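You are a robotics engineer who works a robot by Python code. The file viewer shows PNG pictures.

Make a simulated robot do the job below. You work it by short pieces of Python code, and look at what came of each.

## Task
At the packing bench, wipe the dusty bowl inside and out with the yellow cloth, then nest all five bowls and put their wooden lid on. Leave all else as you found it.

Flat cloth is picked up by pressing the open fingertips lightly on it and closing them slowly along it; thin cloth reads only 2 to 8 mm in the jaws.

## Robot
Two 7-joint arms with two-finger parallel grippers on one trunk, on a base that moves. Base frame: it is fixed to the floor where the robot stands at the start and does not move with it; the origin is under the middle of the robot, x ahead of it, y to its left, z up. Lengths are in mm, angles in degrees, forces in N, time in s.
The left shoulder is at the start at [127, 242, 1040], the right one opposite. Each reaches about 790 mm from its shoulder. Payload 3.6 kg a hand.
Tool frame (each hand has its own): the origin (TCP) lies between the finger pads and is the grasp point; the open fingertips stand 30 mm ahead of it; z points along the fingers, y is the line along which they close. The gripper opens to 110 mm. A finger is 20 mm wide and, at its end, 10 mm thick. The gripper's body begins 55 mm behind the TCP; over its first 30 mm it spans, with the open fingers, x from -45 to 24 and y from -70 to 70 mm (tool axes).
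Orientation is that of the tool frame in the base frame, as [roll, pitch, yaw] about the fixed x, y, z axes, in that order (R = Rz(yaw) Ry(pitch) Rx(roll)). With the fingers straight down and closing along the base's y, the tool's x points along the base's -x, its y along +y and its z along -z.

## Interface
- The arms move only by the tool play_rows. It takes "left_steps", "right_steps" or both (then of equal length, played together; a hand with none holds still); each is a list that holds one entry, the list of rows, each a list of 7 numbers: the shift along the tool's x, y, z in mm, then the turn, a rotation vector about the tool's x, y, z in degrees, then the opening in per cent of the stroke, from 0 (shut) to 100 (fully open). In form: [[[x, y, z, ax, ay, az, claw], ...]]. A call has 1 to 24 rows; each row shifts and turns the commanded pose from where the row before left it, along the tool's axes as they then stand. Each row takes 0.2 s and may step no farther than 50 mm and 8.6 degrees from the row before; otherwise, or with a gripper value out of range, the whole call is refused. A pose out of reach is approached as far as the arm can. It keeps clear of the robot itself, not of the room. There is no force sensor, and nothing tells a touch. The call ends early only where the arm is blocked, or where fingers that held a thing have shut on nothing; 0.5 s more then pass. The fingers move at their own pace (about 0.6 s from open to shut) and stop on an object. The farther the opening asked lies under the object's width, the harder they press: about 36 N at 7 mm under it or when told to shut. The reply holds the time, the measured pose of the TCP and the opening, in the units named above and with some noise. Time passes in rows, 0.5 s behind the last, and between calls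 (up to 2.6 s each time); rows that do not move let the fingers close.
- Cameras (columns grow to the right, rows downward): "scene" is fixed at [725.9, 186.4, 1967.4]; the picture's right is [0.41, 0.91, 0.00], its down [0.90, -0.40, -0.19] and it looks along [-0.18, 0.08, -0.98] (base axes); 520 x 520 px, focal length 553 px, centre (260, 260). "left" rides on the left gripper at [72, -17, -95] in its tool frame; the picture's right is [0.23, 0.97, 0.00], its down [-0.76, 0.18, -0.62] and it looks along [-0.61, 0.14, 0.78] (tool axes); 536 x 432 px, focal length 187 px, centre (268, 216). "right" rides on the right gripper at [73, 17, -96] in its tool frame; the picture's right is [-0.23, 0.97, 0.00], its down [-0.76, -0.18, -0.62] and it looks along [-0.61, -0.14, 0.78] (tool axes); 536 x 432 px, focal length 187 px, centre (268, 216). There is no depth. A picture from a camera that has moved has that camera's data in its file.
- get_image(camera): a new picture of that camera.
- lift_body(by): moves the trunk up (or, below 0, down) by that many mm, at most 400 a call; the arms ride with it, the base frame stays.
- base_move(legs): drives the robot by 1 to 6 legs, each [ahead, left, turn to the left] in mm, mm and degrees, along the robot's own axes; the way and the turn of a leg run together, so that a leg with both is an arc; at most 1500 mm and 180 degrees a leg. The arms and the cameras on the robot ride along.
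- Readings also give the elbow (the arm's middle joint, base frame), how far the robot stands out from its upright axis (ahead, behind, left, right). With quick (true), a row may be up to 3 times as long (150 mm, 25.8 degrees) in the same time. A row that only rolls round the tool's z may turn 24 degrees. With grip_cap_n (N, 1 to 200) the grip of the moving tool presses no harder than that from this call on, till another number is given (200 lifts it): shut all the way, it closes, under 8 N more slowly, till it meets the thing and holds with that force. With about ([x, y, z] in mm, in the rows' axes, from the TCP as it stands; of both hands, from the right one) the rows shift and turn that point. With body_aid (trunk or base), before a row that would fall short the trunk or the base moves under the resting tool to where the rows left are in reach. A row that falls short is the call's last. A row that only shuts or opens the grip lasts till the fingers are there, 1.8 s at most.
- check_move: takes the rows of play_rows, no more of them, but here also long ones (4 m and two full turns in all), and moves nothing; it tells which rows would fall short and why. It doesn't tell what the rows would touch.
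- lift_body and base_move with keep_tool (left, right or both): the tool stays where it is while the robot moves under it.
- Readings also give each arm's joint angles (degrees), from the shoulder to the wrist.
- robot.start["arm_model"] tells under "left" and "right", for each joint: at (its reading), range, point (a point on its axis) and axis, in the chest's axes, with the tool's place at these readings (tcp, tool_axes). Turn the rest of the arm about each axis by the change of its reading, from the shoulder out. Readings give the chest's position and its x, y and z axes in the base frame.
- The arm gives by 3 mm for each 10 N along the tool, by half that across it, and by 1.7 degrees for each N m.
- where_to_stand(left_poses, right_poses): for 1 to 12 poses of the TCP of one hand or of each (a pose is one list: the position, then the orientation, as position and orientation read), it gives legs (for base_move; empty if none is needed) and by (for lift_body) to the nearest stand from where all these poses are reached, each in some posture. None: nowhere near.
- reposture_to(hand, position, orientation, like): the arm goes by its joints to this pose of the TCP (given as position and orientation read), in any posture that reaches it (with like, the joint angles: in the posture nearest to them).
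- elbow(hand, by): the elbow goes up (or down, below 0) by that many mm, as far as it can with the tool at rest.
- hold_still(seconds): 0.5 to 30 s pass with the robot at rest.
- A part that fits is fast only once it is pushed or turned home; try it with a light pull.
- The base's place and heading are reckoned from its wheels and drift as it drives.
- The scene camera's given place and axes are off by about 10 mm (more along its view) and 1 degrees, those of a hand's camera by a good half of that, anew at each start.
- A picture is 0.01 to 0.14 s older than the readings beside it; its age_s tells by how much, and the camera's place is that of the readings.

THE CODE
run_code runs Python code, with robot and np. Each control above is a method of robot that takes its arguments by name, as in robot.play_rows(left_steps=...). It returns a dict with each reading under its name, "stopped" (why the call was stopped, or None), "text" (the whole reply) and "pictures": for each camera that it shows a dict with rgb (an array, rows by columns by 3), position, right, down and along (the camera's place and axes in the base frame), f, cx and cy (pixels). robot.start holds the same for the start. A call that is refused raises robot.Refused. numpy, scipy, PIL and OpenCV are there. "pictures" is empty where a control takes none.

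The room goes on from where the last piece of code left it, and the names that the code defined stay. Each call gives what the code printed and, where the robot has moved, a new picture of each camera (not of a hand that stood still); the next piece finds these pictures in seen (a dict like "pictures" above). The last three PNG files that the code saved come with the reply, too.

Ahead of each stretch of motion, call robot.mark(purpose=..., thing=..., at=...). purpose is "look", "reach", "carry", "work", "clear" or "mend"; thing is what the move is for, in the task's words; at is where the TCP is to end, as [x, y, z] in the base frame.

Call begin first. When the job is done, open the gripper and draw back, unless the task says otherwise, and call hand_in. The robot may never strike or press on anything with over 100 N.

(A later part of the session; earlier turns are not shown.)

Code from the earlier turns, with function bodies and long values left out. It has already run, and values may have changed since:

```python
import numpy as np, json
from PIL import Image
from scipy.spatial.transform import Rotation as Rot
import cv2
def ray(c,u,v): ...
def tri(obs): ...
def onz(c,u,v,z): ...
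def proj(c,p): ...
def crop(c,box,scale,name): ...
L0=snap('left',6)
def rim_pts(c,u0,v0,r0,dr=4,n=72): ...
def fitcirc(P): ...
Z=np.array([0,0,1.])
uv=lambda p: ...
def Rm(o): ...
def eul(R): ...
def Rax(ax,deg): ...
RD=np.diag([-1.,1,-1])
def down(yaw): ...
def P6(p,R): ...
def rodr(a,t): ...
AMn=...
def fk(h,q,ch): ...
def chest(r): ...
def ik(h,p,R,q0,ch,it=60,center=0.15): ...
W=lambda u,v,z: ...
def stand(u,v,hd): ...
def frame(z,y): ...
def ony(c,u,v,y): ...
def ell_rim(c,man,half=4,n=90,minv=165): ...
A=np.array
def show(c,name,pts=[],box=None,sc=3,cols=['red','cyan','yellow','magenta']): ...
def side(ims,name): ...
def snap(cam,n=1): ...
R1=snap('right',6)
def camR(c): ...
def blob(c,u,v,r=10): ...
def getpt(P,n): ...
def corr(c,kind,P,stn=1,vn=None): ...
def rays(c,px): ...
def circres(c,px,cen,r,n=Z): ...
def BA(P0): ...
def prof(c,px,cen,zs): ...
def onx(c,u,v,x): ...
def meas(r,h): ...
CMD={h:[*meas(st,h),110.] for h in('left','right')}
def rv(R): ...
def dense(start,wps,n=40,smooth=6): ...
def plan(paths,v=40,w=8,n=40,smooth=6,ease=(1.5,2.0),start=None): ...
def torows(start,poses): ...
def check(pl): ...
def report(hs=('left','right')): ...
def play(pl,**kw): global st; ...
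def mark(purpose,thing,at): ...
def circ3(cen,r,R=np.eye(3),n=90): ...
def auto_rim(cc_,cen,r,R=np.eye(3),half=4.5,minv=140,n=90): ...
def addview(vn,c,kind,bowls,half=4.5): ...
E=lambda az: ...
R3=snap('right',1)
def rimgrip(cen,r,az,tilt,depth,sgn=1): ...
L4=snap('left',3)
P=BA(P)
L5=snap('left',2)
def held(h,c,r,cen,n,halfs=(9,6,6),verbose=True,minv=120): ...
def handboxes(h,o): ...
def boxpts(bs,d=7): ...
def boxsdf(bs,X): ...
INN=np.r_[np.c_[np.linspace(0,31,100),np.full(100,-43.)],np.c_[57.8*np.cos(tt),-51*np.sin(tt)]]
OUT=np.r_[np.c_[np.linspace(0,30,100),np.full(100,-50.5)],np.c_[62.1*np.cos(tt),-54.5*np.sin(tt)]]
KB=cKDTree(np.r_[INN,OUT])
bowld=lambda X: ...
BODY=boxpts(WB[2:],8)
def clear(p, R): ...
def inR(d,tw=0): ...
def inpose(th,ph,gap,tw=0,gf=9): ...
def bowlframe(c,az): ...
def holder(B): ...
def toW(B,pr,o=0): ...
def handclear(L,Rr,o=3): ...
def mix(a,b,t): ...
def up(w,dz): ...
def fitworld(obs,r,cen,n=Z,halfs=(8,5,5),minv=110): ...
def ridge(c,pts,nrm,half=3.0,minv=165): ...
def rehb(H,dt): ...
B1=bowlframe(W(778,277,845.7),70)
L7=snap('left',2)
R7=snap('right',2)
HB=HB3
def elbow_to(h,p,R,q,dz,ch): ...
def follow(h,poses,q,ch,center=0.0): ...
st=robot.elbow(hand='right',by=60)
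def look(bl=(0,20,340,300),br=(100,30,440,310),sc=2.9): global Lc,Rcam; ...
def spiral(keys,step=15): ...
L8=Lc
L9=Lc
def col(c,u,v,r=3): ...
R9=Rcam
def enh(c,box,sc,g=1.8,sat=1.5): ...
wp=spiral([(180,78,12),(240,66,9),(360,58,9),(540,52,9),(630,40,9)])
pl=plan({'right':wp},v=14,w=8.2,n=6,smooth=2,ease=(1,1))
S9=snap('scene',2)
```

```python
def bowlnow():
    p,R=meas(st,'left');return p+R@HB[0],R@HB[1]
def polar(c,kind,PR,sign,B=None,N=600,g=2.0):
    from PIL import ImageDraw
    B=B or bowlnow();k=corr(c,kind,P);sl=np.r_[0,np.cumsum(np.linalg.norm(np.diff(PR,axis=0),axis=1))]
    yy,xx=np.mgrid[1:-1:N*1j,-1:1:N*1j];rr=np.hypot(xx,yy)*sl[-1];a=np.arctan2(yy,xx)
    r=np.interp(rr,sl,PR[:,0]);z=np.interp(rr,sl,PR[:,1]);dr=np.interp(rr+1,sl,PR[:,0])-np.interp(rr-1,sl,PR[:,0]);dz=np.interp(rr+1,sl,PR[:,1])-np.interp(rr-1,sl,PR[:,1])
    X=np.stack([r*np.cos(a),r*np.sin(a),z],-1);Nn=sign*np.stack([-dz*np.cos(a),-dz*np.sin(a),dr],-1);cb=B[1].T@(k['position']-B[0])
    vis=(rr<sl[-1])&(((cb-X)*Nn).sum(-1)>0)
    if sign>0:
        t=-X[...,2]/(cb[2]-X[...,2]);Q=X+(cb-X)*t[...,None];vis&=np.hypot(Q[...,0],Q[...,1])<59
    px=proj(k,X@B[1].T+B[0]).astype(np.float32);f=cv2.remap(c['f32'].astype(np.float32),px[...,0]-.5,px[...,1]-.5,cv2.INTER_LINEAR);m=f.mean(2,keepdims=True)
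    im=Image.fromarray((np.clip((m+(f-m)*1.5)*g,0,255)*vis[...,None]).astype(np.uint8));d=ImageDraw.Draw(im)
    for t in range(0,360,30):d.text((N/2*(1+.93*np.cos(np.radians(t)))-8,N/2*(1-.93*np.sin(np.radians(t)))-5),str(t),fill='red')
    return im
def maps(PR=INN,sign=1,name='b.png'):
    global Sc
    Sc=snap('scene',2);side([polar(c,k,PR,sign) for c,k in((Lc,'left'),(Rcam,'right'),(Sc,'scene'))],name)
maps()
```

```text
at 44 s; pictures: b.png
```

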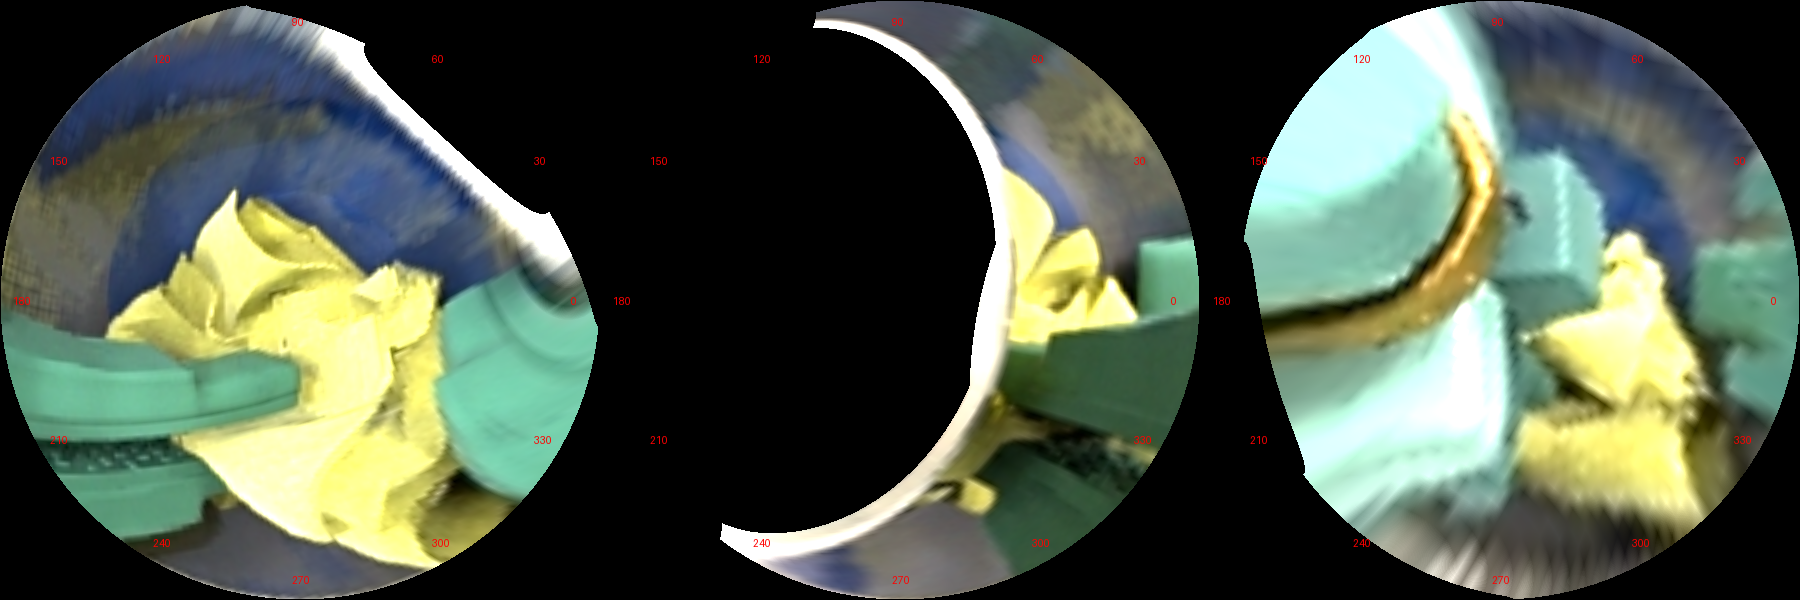

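```python
WB=handboxes('right',5);TIP=boxpts(WB[:1],4);FING=boxpts(WB[1:2],4)
B1w=bowlframe(W(779,279.5,847.3),70)
def inR(d,tw=0):
    al=31+19*d[0];be=33*d[1]
    z=A([np.tan(np.radians(al)),np.tan(np.radians(be)),-1]);z/=np.linalg.norm(z)
    return Rot.align_vectors([z],[[0,0,-1]])[0].as_matrix()@RD@Rax(Z,tw)
def spiral(keys,step=15,gf=9):
    K=A(keys,float);phs=np.linspace(K[0,0],K[-1,0],int(abs(K[-1,0]-K[0,0])/step)+1)[1:];sg=np.sign(K[-1,0]-K[0,0])
    return [toW(B1w,inpose(np.interp(sg*f,sg*K[:,0],K[:,1]),f,np.interp(sg*f,sg*K[:,0],K[:,2]),gf=gf)) for f in phs]
def audit(ps,B=None):
    B=B or B1w
    for w in ps:
        p=B[1].T@(w[0]-B[0]);R=B[1].T@w[1];X=TIP@R.T+p;d,i=KB.query(np.c_[np.hypot(X[:,0],X[:,1]),X[:,2]]);j=d.argmin();Y=BODY@w[1].T+w[0]
        print((p+R[:,2]*30).round(),'touch z',KB.data[i[j]][1].round(),'az',np.degrees(np.arctan2(X[j,1],X[j,0])).round(),np.round(clear(p,R)),'low',uv(Y[Y[:,2].argmin()]).round())
wp=spiral([(270,40,9),(360,64,8),(420,76,6),(780,82,6),(840,82,6)])
pl=plan({'right':wp},v=14,w=8.3,n=6,smooth=2,ease=(1,1));audit(pl['right']);check(pl);follow('right',pl['right'],st['right_joint angles'],chest(st));
```

```text
[  6. -23. -25.] touch z -43.0 az -98.0 [ 9. 20. 17. 30. 23.] low [694. 163. 842.]
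[ 20. -22. -25.] touch z -35.0 az -71.0 [ 9. 24. 10. 16. 20.] low [702. 172. 828.]
[ 28. -13. -20.] touch z -36.0 az -52.0 [14. 31. 15.  9. 21.] low [702. 176. 826.]
[ 29.  -2. -15.] touch z -13.0 az -20.0 [18. 34. 23.  9. 23.] low [699. 177. 829.]
[ 29.   9. -13.] touch z -7.0 az 30.0 [17. 35. 21.  9. 21.] low [741. 162. 832.]
[ 29.  21. -12.] touch z -4.0 az 42.0 [11. 27. 16.  9. 16.] low [738. 163. 838.]
[ 23.  32. -11.] touch z -1.0 az 55.0 [ 7. 20. 15. 15. 12.] low [735. 161. 847.]
[ 11.  38. -10.] touch z -12.0 az 88.0 [ 7. 19. 15. 28. 13.] low [735. 152. 860.]
[-4. 37. -9.] touch z -9.0 az 107.0 [ 6. 20. 22. 41. 17.] low [805. 211. 867.]
[-19.  30.  -8.] touch z -8.0 az 125.0 [ 6. 19. 38. 54. 21.] low [807. 200. 878.]
[-29.  22.  -8.] touch z -8.0 az 139.0 [ 6. 16. 52. 59. 24.] low [807. 193. 892.]
[-34.  13.  -8.] touch z -1.0 az 153.0 [ 6. 16. 63. 61. 28.] low [806. 189. 903.]
[-37.   4.  -8.] touch z -0.0 az 164.0 [ 6. 18. 70. 62. 31.] low [804. 186. 913.]
[-37.  -6.  -8.] touch z -0.0 az -161.0 [ 6. 17. 69. 62. 31.] low [700. 225. 911.]
[-33. -15.  -8.] touch z -9.0 az -148.0 [ 6. 16. 61. 60. 29.] low [700. 228. 901.]
[-27. -24.  -7.] touch z -7.0 az -136.0 [ 6. 17. 49. 56. 25.] low [703. 232. 889.]
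[-16. -33.  -7.] touch z -6.0 az -121.0 [ 6. 21. 35. 52. 22.] low [708. 238. 876.]
[ -1. -39.  -7.] touch z -7.0 az -103.0 [ 6. 21. 21. 40. 18.] low [696. 162. 859.]
[ 15. -38.  -7.] touch z -0.0 az -66.0 [ 7. 20. 17. 28. 14.] low [706. 170. 845.]
[ 26. -32.  -7.] touch z -0.0 az -52.0 [ 6. 22. 18. 16. 13.] low [709. 177. 837.]
[ 30. -20.  -6.] touch z -0.0 az -40.0 [11. 29. 22.  9. 18.] low [706. 179. 833.]
[31. -8. -5.] touch z -0.0 az -27.0 [16. 36. 27.  9. 24.] low [702. 180. 832.]
[32.  3. -5.] touch z -0.0 az 21.0 [17. 40. 30.  9. 25.] low [743. 163. 835.]
[31. 14. -5.] touch z -0.0 az 34.0 [14. 33. 25.  9. 20.] low [740. 164. 838.]
[29. 27. -6.] touch z -0.0 az 46.0 [ 8. 25. 20. 10. 13.] low [736. 165. 845.]
[21. 36. -6.] touch z -0.0 az 62.0 [ 6. 22. 18. 20. 11.] low [734. 160. 855.]
[ 7. 40. -6.] touch z -6.0 az 93.0 [ 6. 22. 19. 33. 13.] low [804. 219. 866.]
[-9. 36. -5.] touch z -4.0 az 112.0 [ 6. 23. 29. 46. 17.] low [805. 208. 872.]
[-18.  32.  -5.] touch z -4.0 az 124.0 [ 6. 22. 38. 54. 20.] low [807. 201. 879.]
29 rows; every row is in reach
right qmin [ 110.   27. -129.   85.   62.  -80.  -18.] qmax [ 135.   41. -102.  116.  161.  -14.   54.] elbow [ 600.  -91. 1043.] [ 623.  -29. 1160.] err 0.0
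at 44 s; pictures: scene
```

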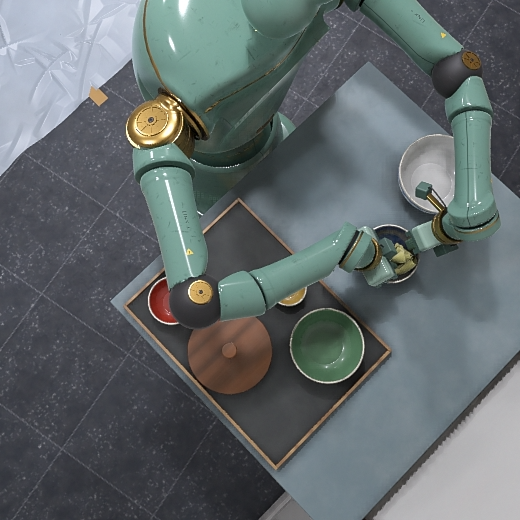

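```python
wp=spiral([(270,40,9),(360,64,8),(405,71,6),(660,72,6)])
pl=plan({'right':wp},v=13,w=8.3,n=6,smooth=2,ease=(1,1));audit(pl['right']);check(pl)
assert min(handclear(CMD['left'],b) for b in pl['right'])>7
mark('work','dusty bowl',wp[-1][0])
play(pl);report(['left']);look();held('left',Lc,60.3,HB[0],HB[1][:,2],halfs=(9,7,7),minv=90);print(uv(A(st['right_elbow'])))
b=fitworld([corr(Rcam,'right',P)],60.3,B1[0]);maps()
```

```text
[  5. -23. -25.] touch z -43.0 az -99.0 [ 9. 20. 17. 31. 23.] low [694. 162. 842.]
[ 20. -23. -25.] touch z -35.0 az -72.0 [ 9. 24. 10. 17. 20.] low [702. 172. 828.]
[ 27. -14. -20.] touch z -35.0 az -53.0 [13. 30. 14.  9. 20.] low [702. 176. 825.]
[ 29.  -3. -16.] touch z -13.0 az -22.0 [18. 33. 22.  9. 23.] low [699. 177. 828.]
[ 29.   8. -13.] touch z -8.0 az 28.0 [17. 34. 21.  9. 22.] low [741. 161. 831.]
[ 29.  20. -13.] touch z -5.0 az 41.0 [12. 27. 16.  9. 16.] low [738. 163. 836.]
[ 24.  31. -14.] touch z -4.0 az 53.0 [ 6. 20. 13. 14. 12.] low [735. 162. 844.]
[ 13.  37. -14.] touch z -17.0 az 87.0 [ 6. 17. 12. 26. 15.] low [735. 152. 856.]
[ -2.  37. -13.] touch z -14.0 az 105.0 [ 6. 17. 19. 39. 18.] low [805. 212. 863.]
[-16.  31. -12.] touch z -12.0 az 122.0 [ 6. 17. 32. 51. 21.] low [806. 202. 873.]
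[-26.  23. -12.] touch z -13.0 az 137.0 [ 6. 15. 46. 59. 24.] low [807. 194. 886.]
[-33.  14. -12.] touch z -14.0 az 149.0 [ 6. 12. 58. 61. 27.] low [806. 190. 897.]
[-36.   5. -12.] touch z -0.0 az 163.0 [ 6. 13. 65. 63. 30.] low [805. 187. 907.]
[-36.  -4. -12.] touch z -0.0 az -163.0 [ 6. 13. 65. 63. 31.] low [700. 225. 908.]
[-33. -14. -12.] touch z -14.0 az -150.0 [ 6. 12. 58. 61. 28.] low [700. 228. 898.]
[-27. -22. -12.] touch z -12.0 az -138.0 [ 6. 14. 47. 58. 26.] low [702. 232. 887.]
[-17. -31. -12.] touch z -12.0 az -123.0 [ 6. 17. 33. 52. 23.] low [708. 237. 874.]
[ -3. -37. -12.] touch z -13.0 az -106.0 [ 6. 17. 20. 41. 19.] low [694. 160. 857.]
[ 12. -37. -13.] touch z -16.0 az -88.0 [ 6. 17. 13. 29. 16.] low [704. 168. 843.]
[ 20. -35. -13.] touch z -4.0 az -59.0 [ 6. 18. 12. 21. 14.] low [708. 173. 836.]
20 rows; every row is in reach
Traceback (most recent call last):
  File "code42", line 4, in <module>
    assert min(handclear(CMD['left'],b) for b in pl['right'])>7
           ^^^^^^^^^^^^^^^^^^^^^^^^^^^^^^^^^^^^^^^^^^^^^^^^^^^^
AssertionError
at 44 s; pictures: scene
```

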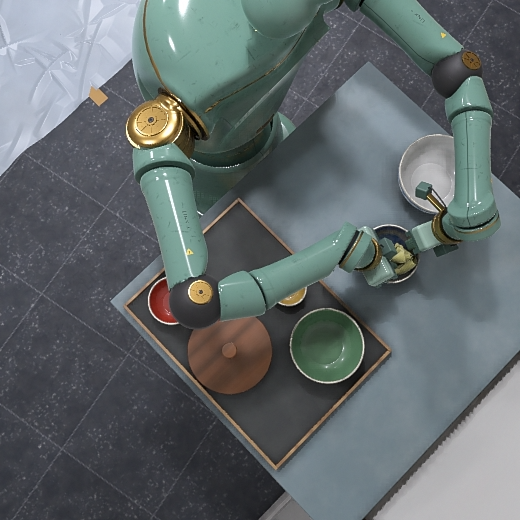

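```python
ALLR=boxpts(WB,9)
wp=spiral([(270,40,9),(360,64,8),(405,71,6),(660,72,6)],gf=11)
pl=plan({'right':wp},v=13,w=8.3,n=6,smooth=2,ease=(1,1));hc=min(handclear(CMD['left'],b) for b in pl['right']);print(hc)
assert hc>7
mark('work','dusty bowl',wp[-1][0])
play(pl);report(['left']);look();held('left',Lc,60.3,HB[0],HB[1][:,2],halfs=(9,7,7),minv=90);print(uv(A(st['right_elbow'])))
b=fitworld([corr(Rcam,'right',P)],60.3,B1[0]);maps()
```

```text
8.294884926783393
t 48.9 rows 20 of 20
right uv [802.  270.4 856. ] err [ 0.8 -2.9  0.4] rot [-0.1  0.1 -0.1] open 4.8 q [ 119.   37. -113.  114.   64.  -49.   44.]
left uv [801.  333.5 858.4] err [1.8 0.  0.6] rot [ 0.2  0.1 -0.1] open 2.4 q [  99.    4.  -73.   59.  128. -119.   71.]
held: centre [ -2.6 -56.8  25.6] tilt 13.0 side 4.0 rim at [-0.4  2.  12.2] n 54 res 0.1
[ 608.9  -76.8 1080.3]
bowl [779.1 278.9 848.8] lean u,v [0.4 0.9] [64] 0.17
at 49 s; pictures: scene, right, a.png, b.png
```

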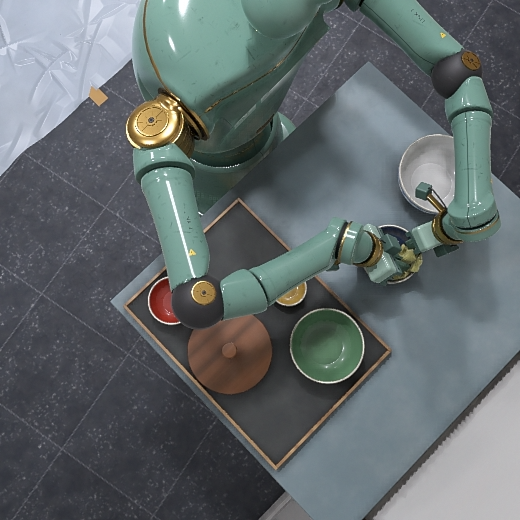

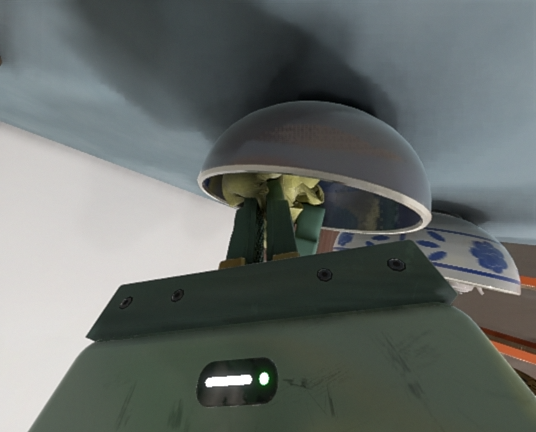

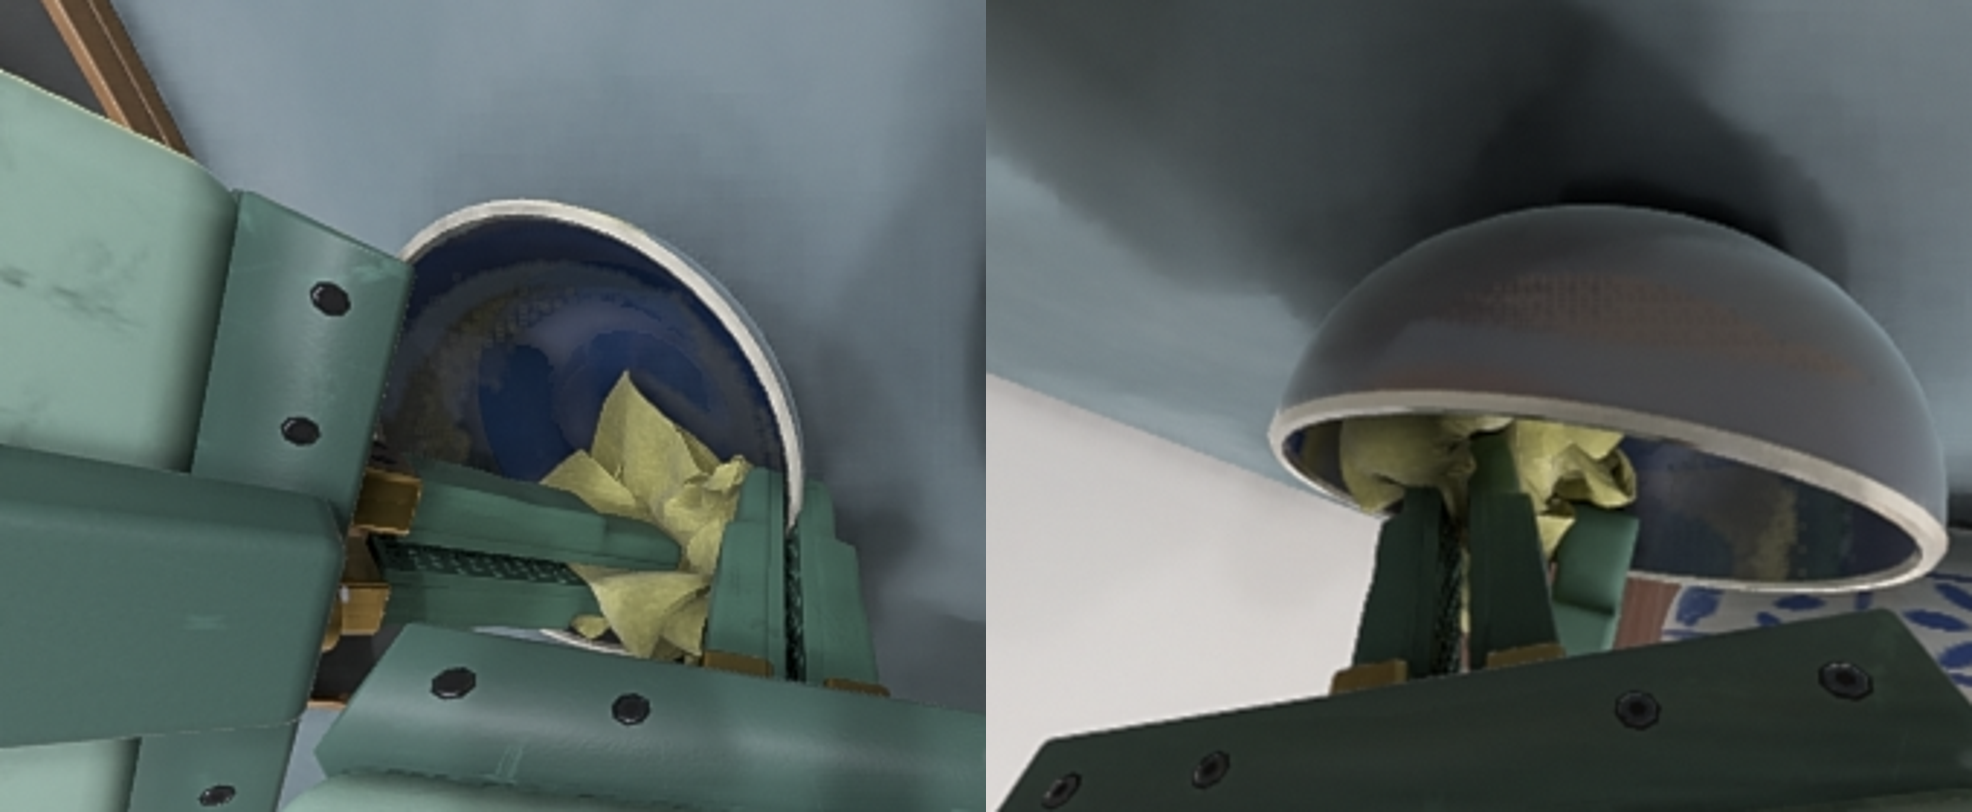

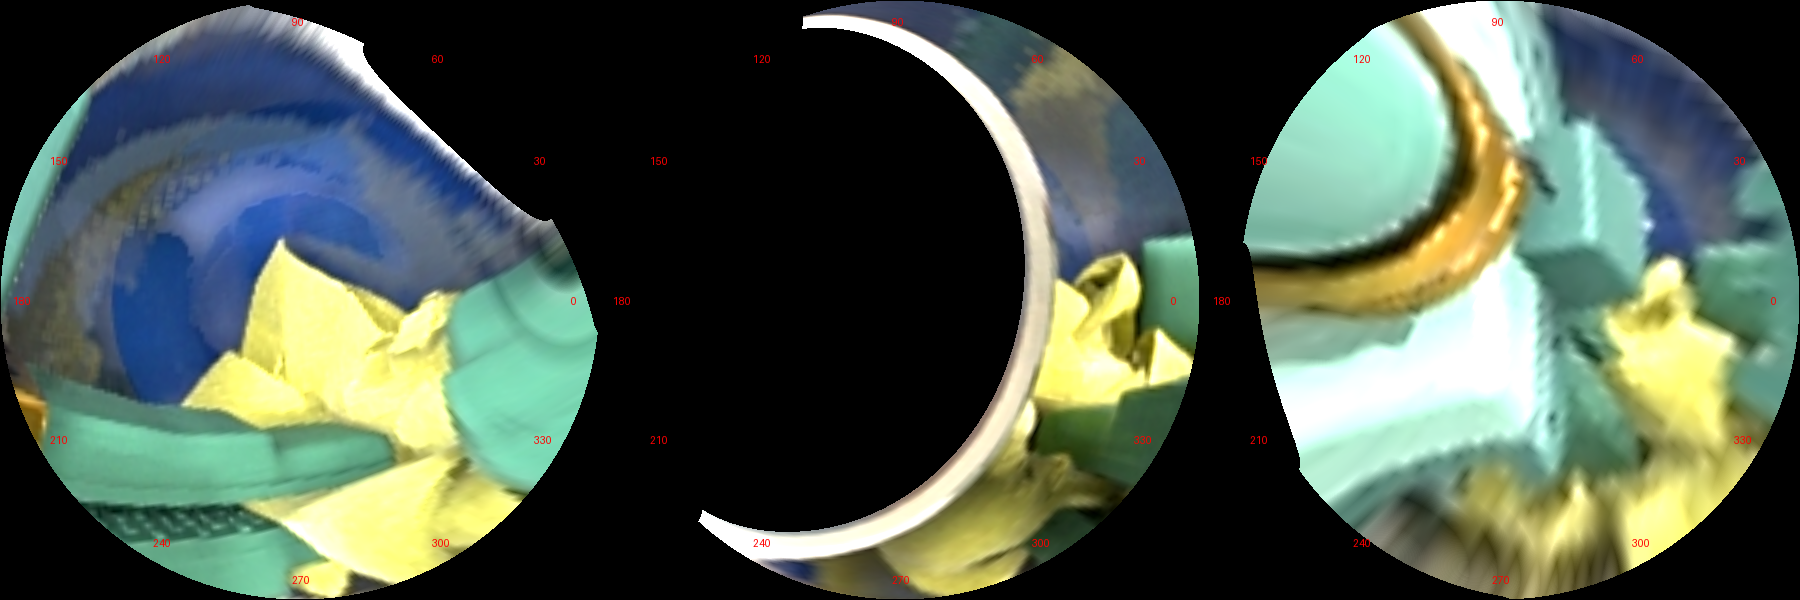

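```python
L10=Lc
wp=spiral([(300,72,6),(360,74,5),(405,75,5),(660,74,5),(720,70,6)],gf=11)
pl=plan({'right':wp},v=13,w=8.3,n=6,smooth=2,ease=(1,1));hc=min(handclear(CMD['left'],b) for b in pl['right']);print(hc);check(pl)
assert hc>7
mark('work','dusty bowl',wp[-1][0])
play(pl);report(['left']);look();held('left',Lc,60.3,HB[0],HB[1][:,2],halfs=(9,7,7),minv=90);print(uv(A(st['right_elbow'])))
maps();side([enh(c,(112,80,290,255),3.7) for c in(L8,L10,Lc)],'c.png')
```

```text
7.52158091016922
22 rows; every row is in reach
t 53.8 rows 22 of 22
right uv [780.7 283.6 857.2] err [ 0.2 -1.7  0.6] rot [0.4 0.1 0.1] open 4.8 q [ 117.   41. -113.  107.  104.  -27.    0.]
left uv [800.8 333.4 860.1] err [ 1.7 -0.2  2.3] rot [0.3 0.1 0.2] open 2.3 q [  99.    4.  -73.   60.  128. -119.   70.]
held: centre [ -2.5 -56.6  25.6] tilt 13.4 side 3.8 rim at [-0.4  2.  11.7] n 78 res 0.19
[ 597.8  -91.4 1070.7]
at 54 s; pictures: scene, right, a.png, b.png, c.png
```

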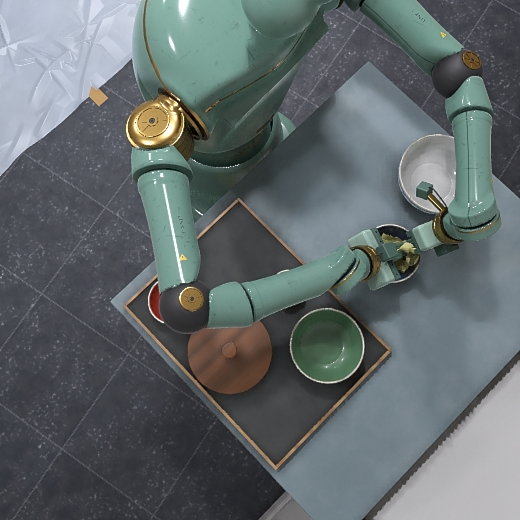

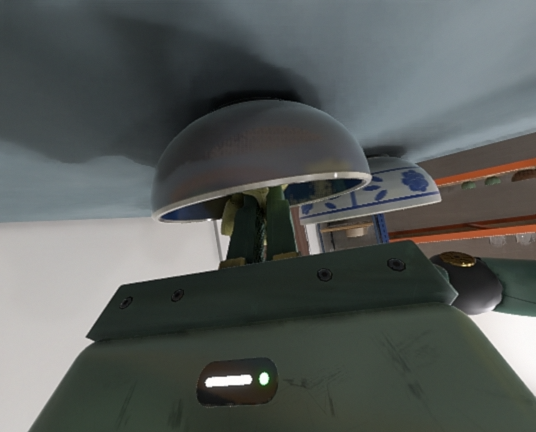

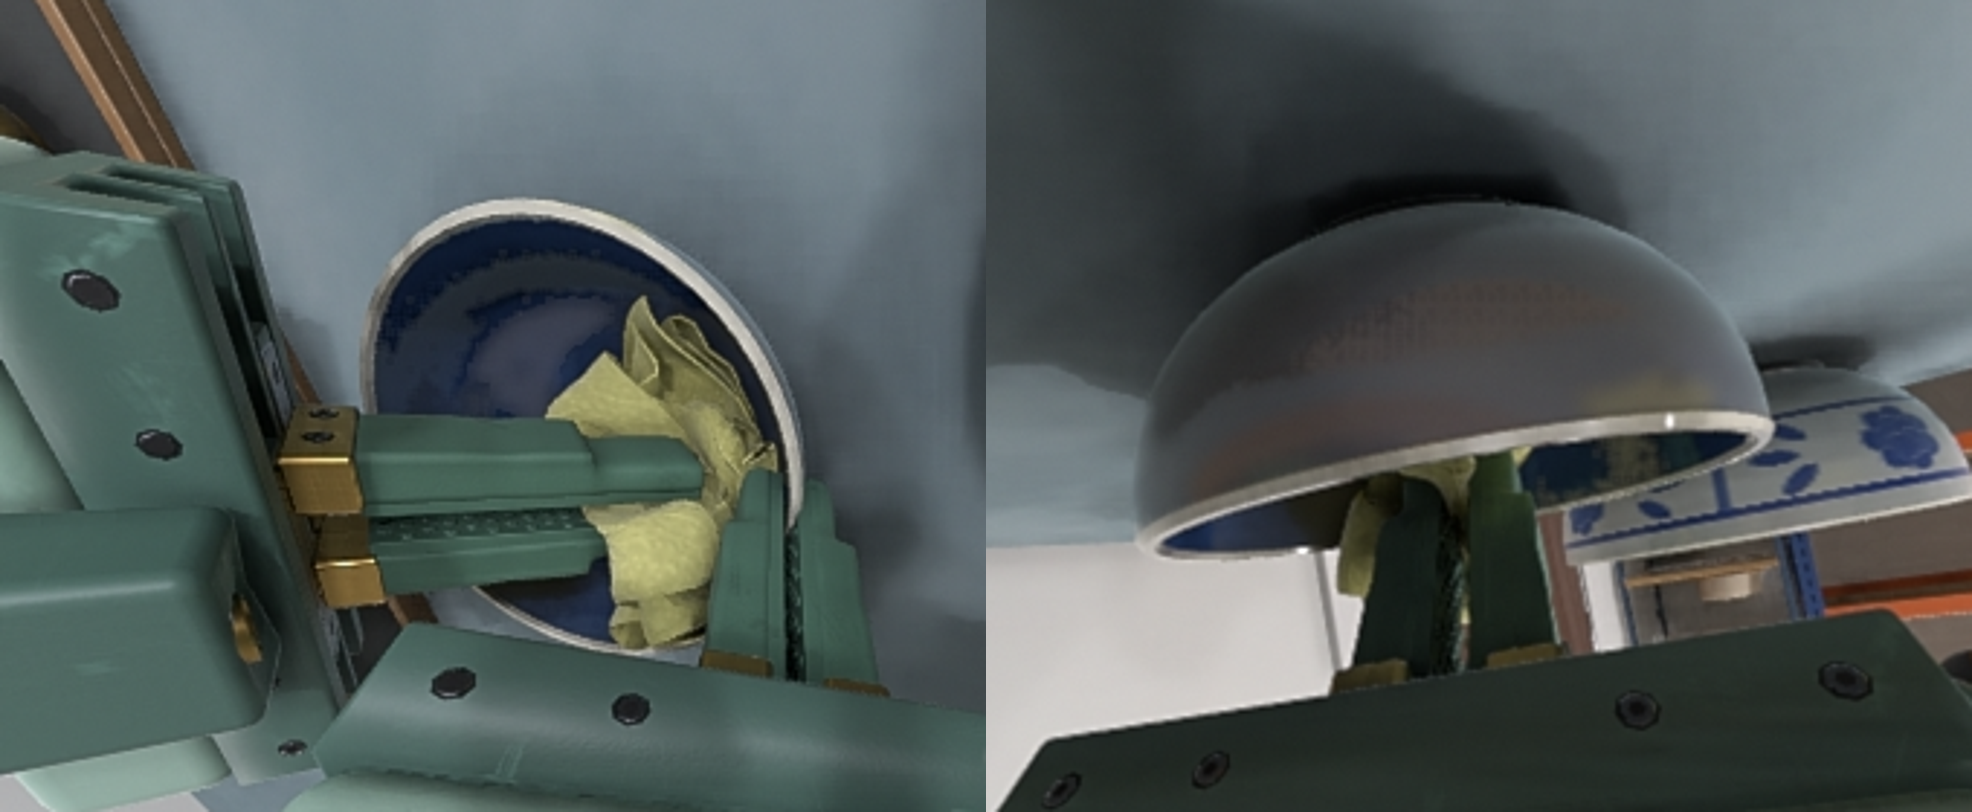

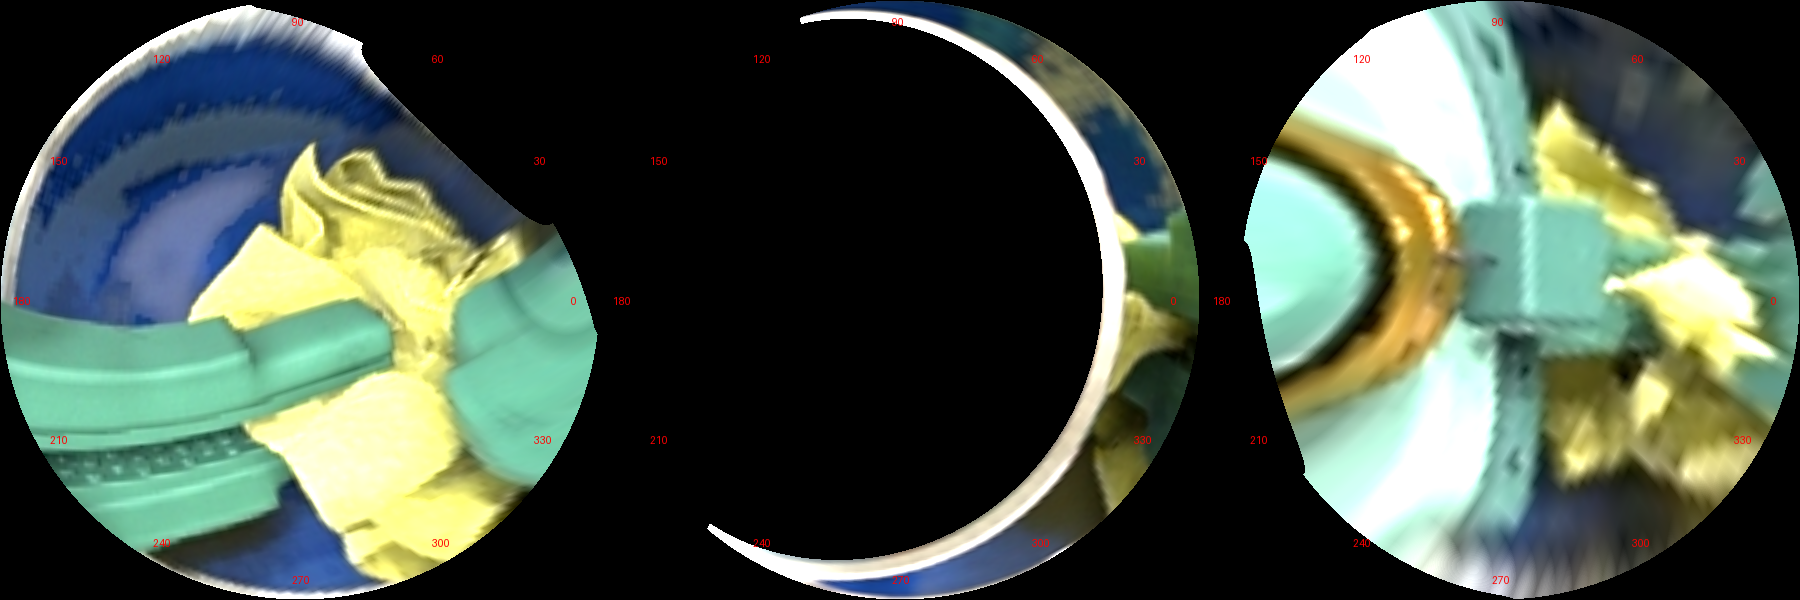

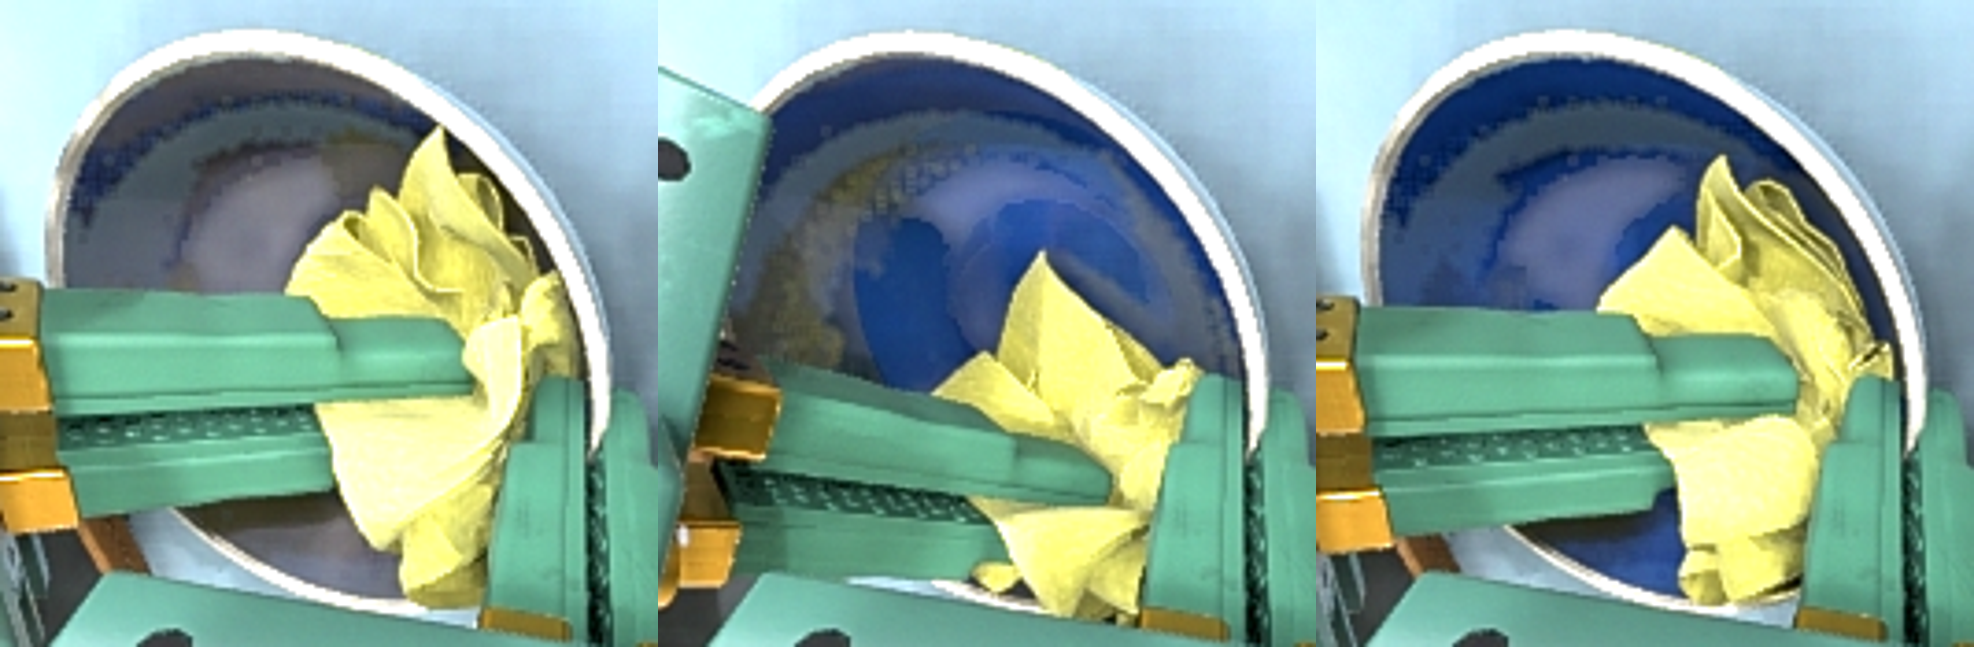

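```python
SO=np.r_[0,np.cumsum(np.linalg.norm(np.diff(OUT,axis=0),axis=1))];print(SO[-1])
def outpose(th,ph,gap,lean=0):
    # th: polar angle of the surface normal from the foot (0) to the rim (90)
    t,f=np.radians(th),np.radians(ph);er=A([np.cos(f),np.sin(f),0]);a,c=62.1,54.5;D=np.hypot(a*np.sin(t),c*np.cos(t))
    S=er*a*a*np.sin(t)/D-Z*c*c*np.cos(t)/D;n=er*np.sin(t)-Z*np.cos(t)
    t2=np.radians(th+lean);z=-(er*np.sin(t2)-Z*np.cos(t2));x=-(er*np.cos(t2)+Z*np.sin(t2));R=np.c_[x,np.cross(z,x),z]
    T_=TIP@R.T-z*30+S;l=gap+8
    for i in range(30):
        e=bowld(T_+n*l).min()-gap;l-=e
        if abs(e)<.02:break
    return S+n*l-z*30,R
def airB(c,az,el,roll):
    n=-E(az)*np.cos(np.radians(el))+Z*np.sin(np.radians(el));x=-Z+n*n[2];x/=np.linalg.norm(x)
    return A(c,float),np.c_[x,np.cross(n,x),n]@Rax(Z,roll)
def both(cfg,th,ph,gap,lean=0,el=None):
    c,az,el0,k,off=cfg;B=airB(c,az,el0 if el is None else el,-(1-k)*(ph-180)+off)
    return (*holder(B),0),toW(B,outpose(th,ph,gap,lean))
ALLL=boxpts(handboxes('left',3),9)
def envclear(w,pts):
    X=pts@w[1].T+w[0];d=[X[:,2].min()-811]
    for b in('white','green','yellow','red'):
        q=np.c_[np.hypot(*(X[:,:2]-P[b][:2]).T)-P[b][3]-2,X[:,2]-P[b][2]-2];d.append(np.linalg.norm(np.maximum(q,0),axis=1).min())
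    return min(d)
ch=chest(st);ql=A(st['left_joint angles']);qr=A(st['right_joint angles'])
ent=toW(B1w,(inpose(0,0,11)[0]+[-30,0,85],inpose(0,0,11)[1]))
for cfg in [(W(750,300,990),-85,25,.25,0),(W(750,300,990),-75,25,.25,0),(W(750,300,990),-95,25,.25,0)]:
  for sg in(1,-1):
    print(uv(cfg[0]),cfg[1:],sg)
    K=[both(cfg,72,180+sg*f,11,-5) for f in np.linspace(-135,135,16)]+[both(cfg,40,180+sg*f,11,10) for f in np.linspace(135,-135,16)]
    Ls=[mix(CMD['left'],K[0][0],t) for t in np.linspace(.1,1,10)]+[a for a,b in K];Rs=[mix(ent,K[0][1],t) for t in np.linspace(0,1,10)]+[b for a,b in K]
    follow('left',Ls,ql,ch,.03);follow('right',Rs,qr,ch,.03)
    print('hand',round(min(handclear(a,b) for a,b in K)),'env',round(min(envclear(a,ALLL) for a,b in K)),round(min(envclear(b,ALLR) for a,b in K)))
```

```text
93.19252873997274
[750. 300. 990.] (-85, 25, 0.25, 0) 1
left qmin [  63.    5.  -92.   62.   83. -116.  -19.] qmax [115.  38. -33. 125. 141. -28. 170.] elbow [522. 586. 856.] [ 623.  747. 1071.] err 46.5
right qmin [  52.   18. -113.   32.  102. -162.  -18.] qmax [133.  61.  -1. 132. 162. -49.  25.] elbow [ 515. -170.  819.] [ 644.   26. 1137.] err 254.8
hand 30 env 26 88
[750. 300. 990.] (-85, 25, 0.25, 0) -1
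left qmin [  57.    1.  -70.   66.   87. -117.  -20.] qmax [ 98.  36. -27. 125. 135. -46. 170.] elbow [512. 573. 830.] [622. 738. 998.] err 43.1
right qmin [  54.   17. -113.   32.  108. -162.  -15.] qmax [136.  42.  -8. 132. 162. -57.  25.] elbow [524. -98. 845.] [ 646.   27. 1179.] err 333.2
hand 30 env 26 88
[750. 300. 990.] (-75, 25, 0.25, 0) 1
left qmin [  40.  -21.  -78.   63.   76. -144.   -4.] qmax [101.  35.  -9. 129. 137. -42. 170.] elbow [456. 452. 769.] [ 623.  732. 1016.] err 95.0
right qmin [  57.    8. -145.   27.  118. -162.  -29.] qmax [167.  61.  -4. 124. 162. -50.  29.] elbow [ 513. -172.  839.] [ 643.   61. 1292.] err 521.4
hand 30 env 26 75
[750. 300. 990.] (-75, 25, 0.25, 0) -1
left qmin [  40.  -21.  -70.   66.   73. -144.  -13.] qmax [ 98.  31.  -9. 129. 124. -50. 170.] elbow [456. 452. 769.] [622. 716. 998.] err 95.1
right qmin [  80.  -21. -113.   12.  -84. -162.  -11.] qmax [168.  42. 145. 142. 162. -57. 170.] elbow [499. -98. 880.] [ 650.  183. 1300.] err 608.5
hand 30 env 26 75
[750. 300. 990.] (-95, 25, 0.25, 0) 1
left qmin [  67.   -0.  -98.   52.  108. -121.  -25.] qmax [121.  43. -33. 118. 146. -23. 170.] elbow [534. 560. 868.] [ 624.  766. 1095.] err 3.9
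right qmin [  51.   20. -113.   55.   88. -145.   -8.] qmax [135.  58.  -5. 138. 162. -55.  29.] elbow [ 522. -159.  818.] [ 642.    6. 1137.] err 58.2
hand 30 env 26 88
[750. 300. 990.] (-95, 25, 0.25, 0) -1
left qmin [  68.   -0.  -98.   52.  109. -121.  -26.] qmax [120.  43. -33. 118. 146. -23. 170.] elbow [535. 560. 872.] [ 622.  766. 1094.] err 3.0
right qmin [  52.   20. -113.   55.   95. -146.   -7.] qmax [133.  43. -11. 138. 162. -57.  33.] elbow [ 517. -102.  845.] [ 642.    8. 1137.] err 58.6
hand 30 env 26 88
at 54 s; pictures: none, as the robot has not moved
```

```python
import itertools,time
def fol(h,poses,q,ch):
    Q=[];El=[];e=0
    for w in poses:
        q,ep,er,el=ik(h,w[0],w[1],q,ch,it=5,center=0);Q.append(q);El.append(el[2]);e=max(e,ep+er)
        if e>8:return -e,0,None
    Q=A(Q);r=AMn[h]['rng'];return np.minimum(Q-r[:,0],r[:,1]-Q).min(),min(El),Q
res=[];t0=time.time();rng=np.random.default_rng(0)
while time.time()-t0<50:
    u,v,z=rng.uniform(700,790),rng.uniform(270,360),rng.uniform(990,1060);az=rng.uniform(-105,-70);el=rng.uniform(15,40);k=rng.uniform(0,.22);off=rng.uniform(-40,40);sg=rng.choice([-1,1])
    cfg=(W(u,v,z),az,el,k,off)
    K=[both(cfg,72,180+sg*f,11,-8) for f in np.linspace(-135,135,10)]+[both(cfg,40,180+sg*f,11,12) for f in np.linspace(135,-135,10)]
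    Ls=[mix(CMD['left'],K[0][0],t) for t in np.linspace(.15,1,6)]+[a for a,b in K];Rs=[mix(ent,K[0][1],t) for t in np.linspace(0,1,5)]+[b for a,b in K]
    mr,er_,Qr=fol('right',Rs,qr,ch)
    if mr<2.5:continue
    ml,el_,Ql=fol('left',Ls,ql,ch)
    if ml<2.5:continue
    res.append([u,v,z,az,el,k*100,off,sg,ml,mr,el_,er_])
res=A(res);sc=np.minimum(np.minimum(res[:,8],res[:,9]),np.minimum(res[:,10]-880,res[:,11]-900)/4)
print(len(res));print(res[np.argsort(-sc)[:15]].round())
```

```text
11
[[ 730.  358. 1034.  -93.   21.    0.  -34.   -1.    6.    7.  925. 1142.]
 [ 757.  340. 1034.  -96.   22.    5.  -31.    1.    4.    7.  899. 1135.]
 [ 784.  356.  991.  -93.   26.    9.  -38.    1.   13.    4.  896. 1045.]
 [ 750.  335. 1031.  -99.   19.   13.  -19.   -1.    4.    6.  914. 1142.]
 [ 732.  274. 1059. -102.   16.    5.  -29.   -1.    5.    3.  911. 1142.]
 [ 781.  310. 1003.  -95.   21.   12.  -21.   -1.    7.    9.  891. 1115.]
 [ 736.  343. 1023.  -91.   17.    7.  -21.   -1.    4.   14.  887. 1133.]
 [ 749.  306. 1009. -104.   15.    7.  -10.    1.    3.   14.  876. 1132.]
 [ 766.  323. 1004.  -84.   15.    2.  -27.   -1.   11.   25.  869. 1105.]
 [ 747.  285.  996. -104.   16.   10.  -12.    1.    5.    8.  867. 1120.]
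 [ 768.  358. 1000.  -89.   18.   10.  -36.    1.   17.    6.  865. 1106.]]
at 54 s; pictures: none, as the robot has not moved
```

```python
def armclear(h,q,ch):
    pts=fk(h,q,ch)[2];t=np.linspace(0,1,15)[:,None];X=np.r_[pts[1]+t*(pts[3]-pts[1]),pts[3]+t*(pts[5]-pts[3])]
    return envclear((np.zeros(3),np.eye(3)),X)-50
out=[]
for dz in(0,70):
  ql2=elbow_to('left',*CMD['left'][:2],ql,dz,ch) if dz else ql
  for (az,el,k,off,sg) in itertools.product((-84,-90),(18,25),(.04,.12),(-28,-36),(1,-1)):
    cfg=(W(765,330,1010),az,el,k,off)
    K=[both(cfg,72,180+sg*f,11,-8) for f in np.linspace(-135,135,14)]+[both(cfg,40,180+sg*f,11,12) for f in np.linspace(135,-135,14)]
    Ls=[mix(CMD['left'],K[0][0],t) for t in np.linspace(.1,1,9)]+[a for a,b in K];Rs=[mix(ent,K[0][1],t) for t in np.linspace(0,1,5)]+[b for a,b in K]
    mr,er_,Qr=fol('right',Rs,qr,ch)
    if mr<2.5:continue
    ml,el_,Ql=fol('left',Ls,ql2,ch)
    if ml<2.5:continue
    out.append([dz,az,el,k*100,off,sg,ml,mr,el_,er_,min(armclear('left',q,ch) for q in Ql),min(envclear(a,ALLL) for a,b in K),np.linalg.norm(rv(CMD['left'][1].T@K[0][0][1]))])
print(A(out).round())
```

```text
[[   0.  -90.   18.    4.  -28.   -1.    8.   16.  887. 1120.   26.   33.  146.]
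 [   0.  -90.   18.    4.  -36.   -1.   12.   10.  892. 1124.   31.   32.  152.]
 [   0.  -90.   18.   12.  -28.    1.    3.    8.  869. 1119.    8.   32.  125.]
 [   0.  -90.   18.   12.  -28.   -1.   15.    8.  884. 1120.   23.   32.  137.]
 [  70.  -84.   18.   12.  -36.    1.    3.    4.  901. 1095.   40.   32.  124.]
 [  70.  -84.   25.    4.  -36.    1.    3.   11.  934. 1088.   73.   46.  130.]
 [  70.  -84.   25.   12.  -28.    1.    4.    6.  935. 1092.   74.   46.  127.]]
at 54 s; pictures: none, as the robot has not moved
```

```python
p0,R0w=inpose(0,0,11);mid=toW(B1w,(p0+[-2,0,42],inR([.4,0,0])));ent=toW(B1w,(p0+[-50,0,125],inR([.3,0,0])))
pl=plan({'right':[mid,ent]},v=35,w=8,smooth=10);print(np.round([handclear(CMD['left'],b) for b in pl['right']]));audit(pl['right'])
mark('clear','dusty bowl',ent[0])
play(pl);report(['left']);look();HB4=held('left',Lc,60.3,HB[0],HB[1][:,2],halfs=(9,7,7),minv=90);print(uv(A(st['right_elbow'])))
maps();L11=Lc;side([enh(Lc,(112,80,290,255),5.5,2.2),enh(Sc,(360,218,430,288),13,1.8)],'c.png')
```

```text
[17. 33. 34. 39. 52. 58.]
[22. -0. -3.] touch z -0.0 az -22.0 [27. 38. 38. 19. 29.] low [740. 153. 846.]
[ 3.  0. 17.] touch z -0.0 az 145.0 [45. 43. 66. 35. 40.] low [735. 137. 882.]
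[-14.   0.  43.] touch z -0.0 az 152.0 [50. 62. 97. 37. 59.] low [729. 121. 914.]
[-30.  -0.  71.] touch z -0.0 az -163.0 [ 67.  88. 129.  41.  82.] low [724. 106. 943.]
[-42.   0.  91.] touch z -0.0 az -167.0 [ 85. 109. 152.  54. 102.] low [719.  95. 965.]
[-48.  -0. 100.] touch z -0.0 az 168.0 [ 94. 118. 162.  60. 110.] low [718.  90. 974.]
t 55.5 rows 6 of 6
right uv [757.4 219.2 969.9] err [ 0.3  1.4 -1.3] rot [-0.3 -0.1 -0.2] open 4.7 q [ 136.   49. -111.  111.  131.  -57.    2.]
left uv [800.8 333.  860.3] err [ 1.8 -0.5  2.5] rot [0.1 0.2 0.2] open 2.4 q [  99.    4.  -73.   60.  128. -119.   70.]
held: centre [ -2.6 -56.8  26.5] tilt 13.1 side 4.1 rim at [-0.5  1.9 13. ] n 104 res 0.1
[ 553.8 -123.1 1139.5]
at 56 s; pictures: scene, right, a.png, b.png, c.png
```

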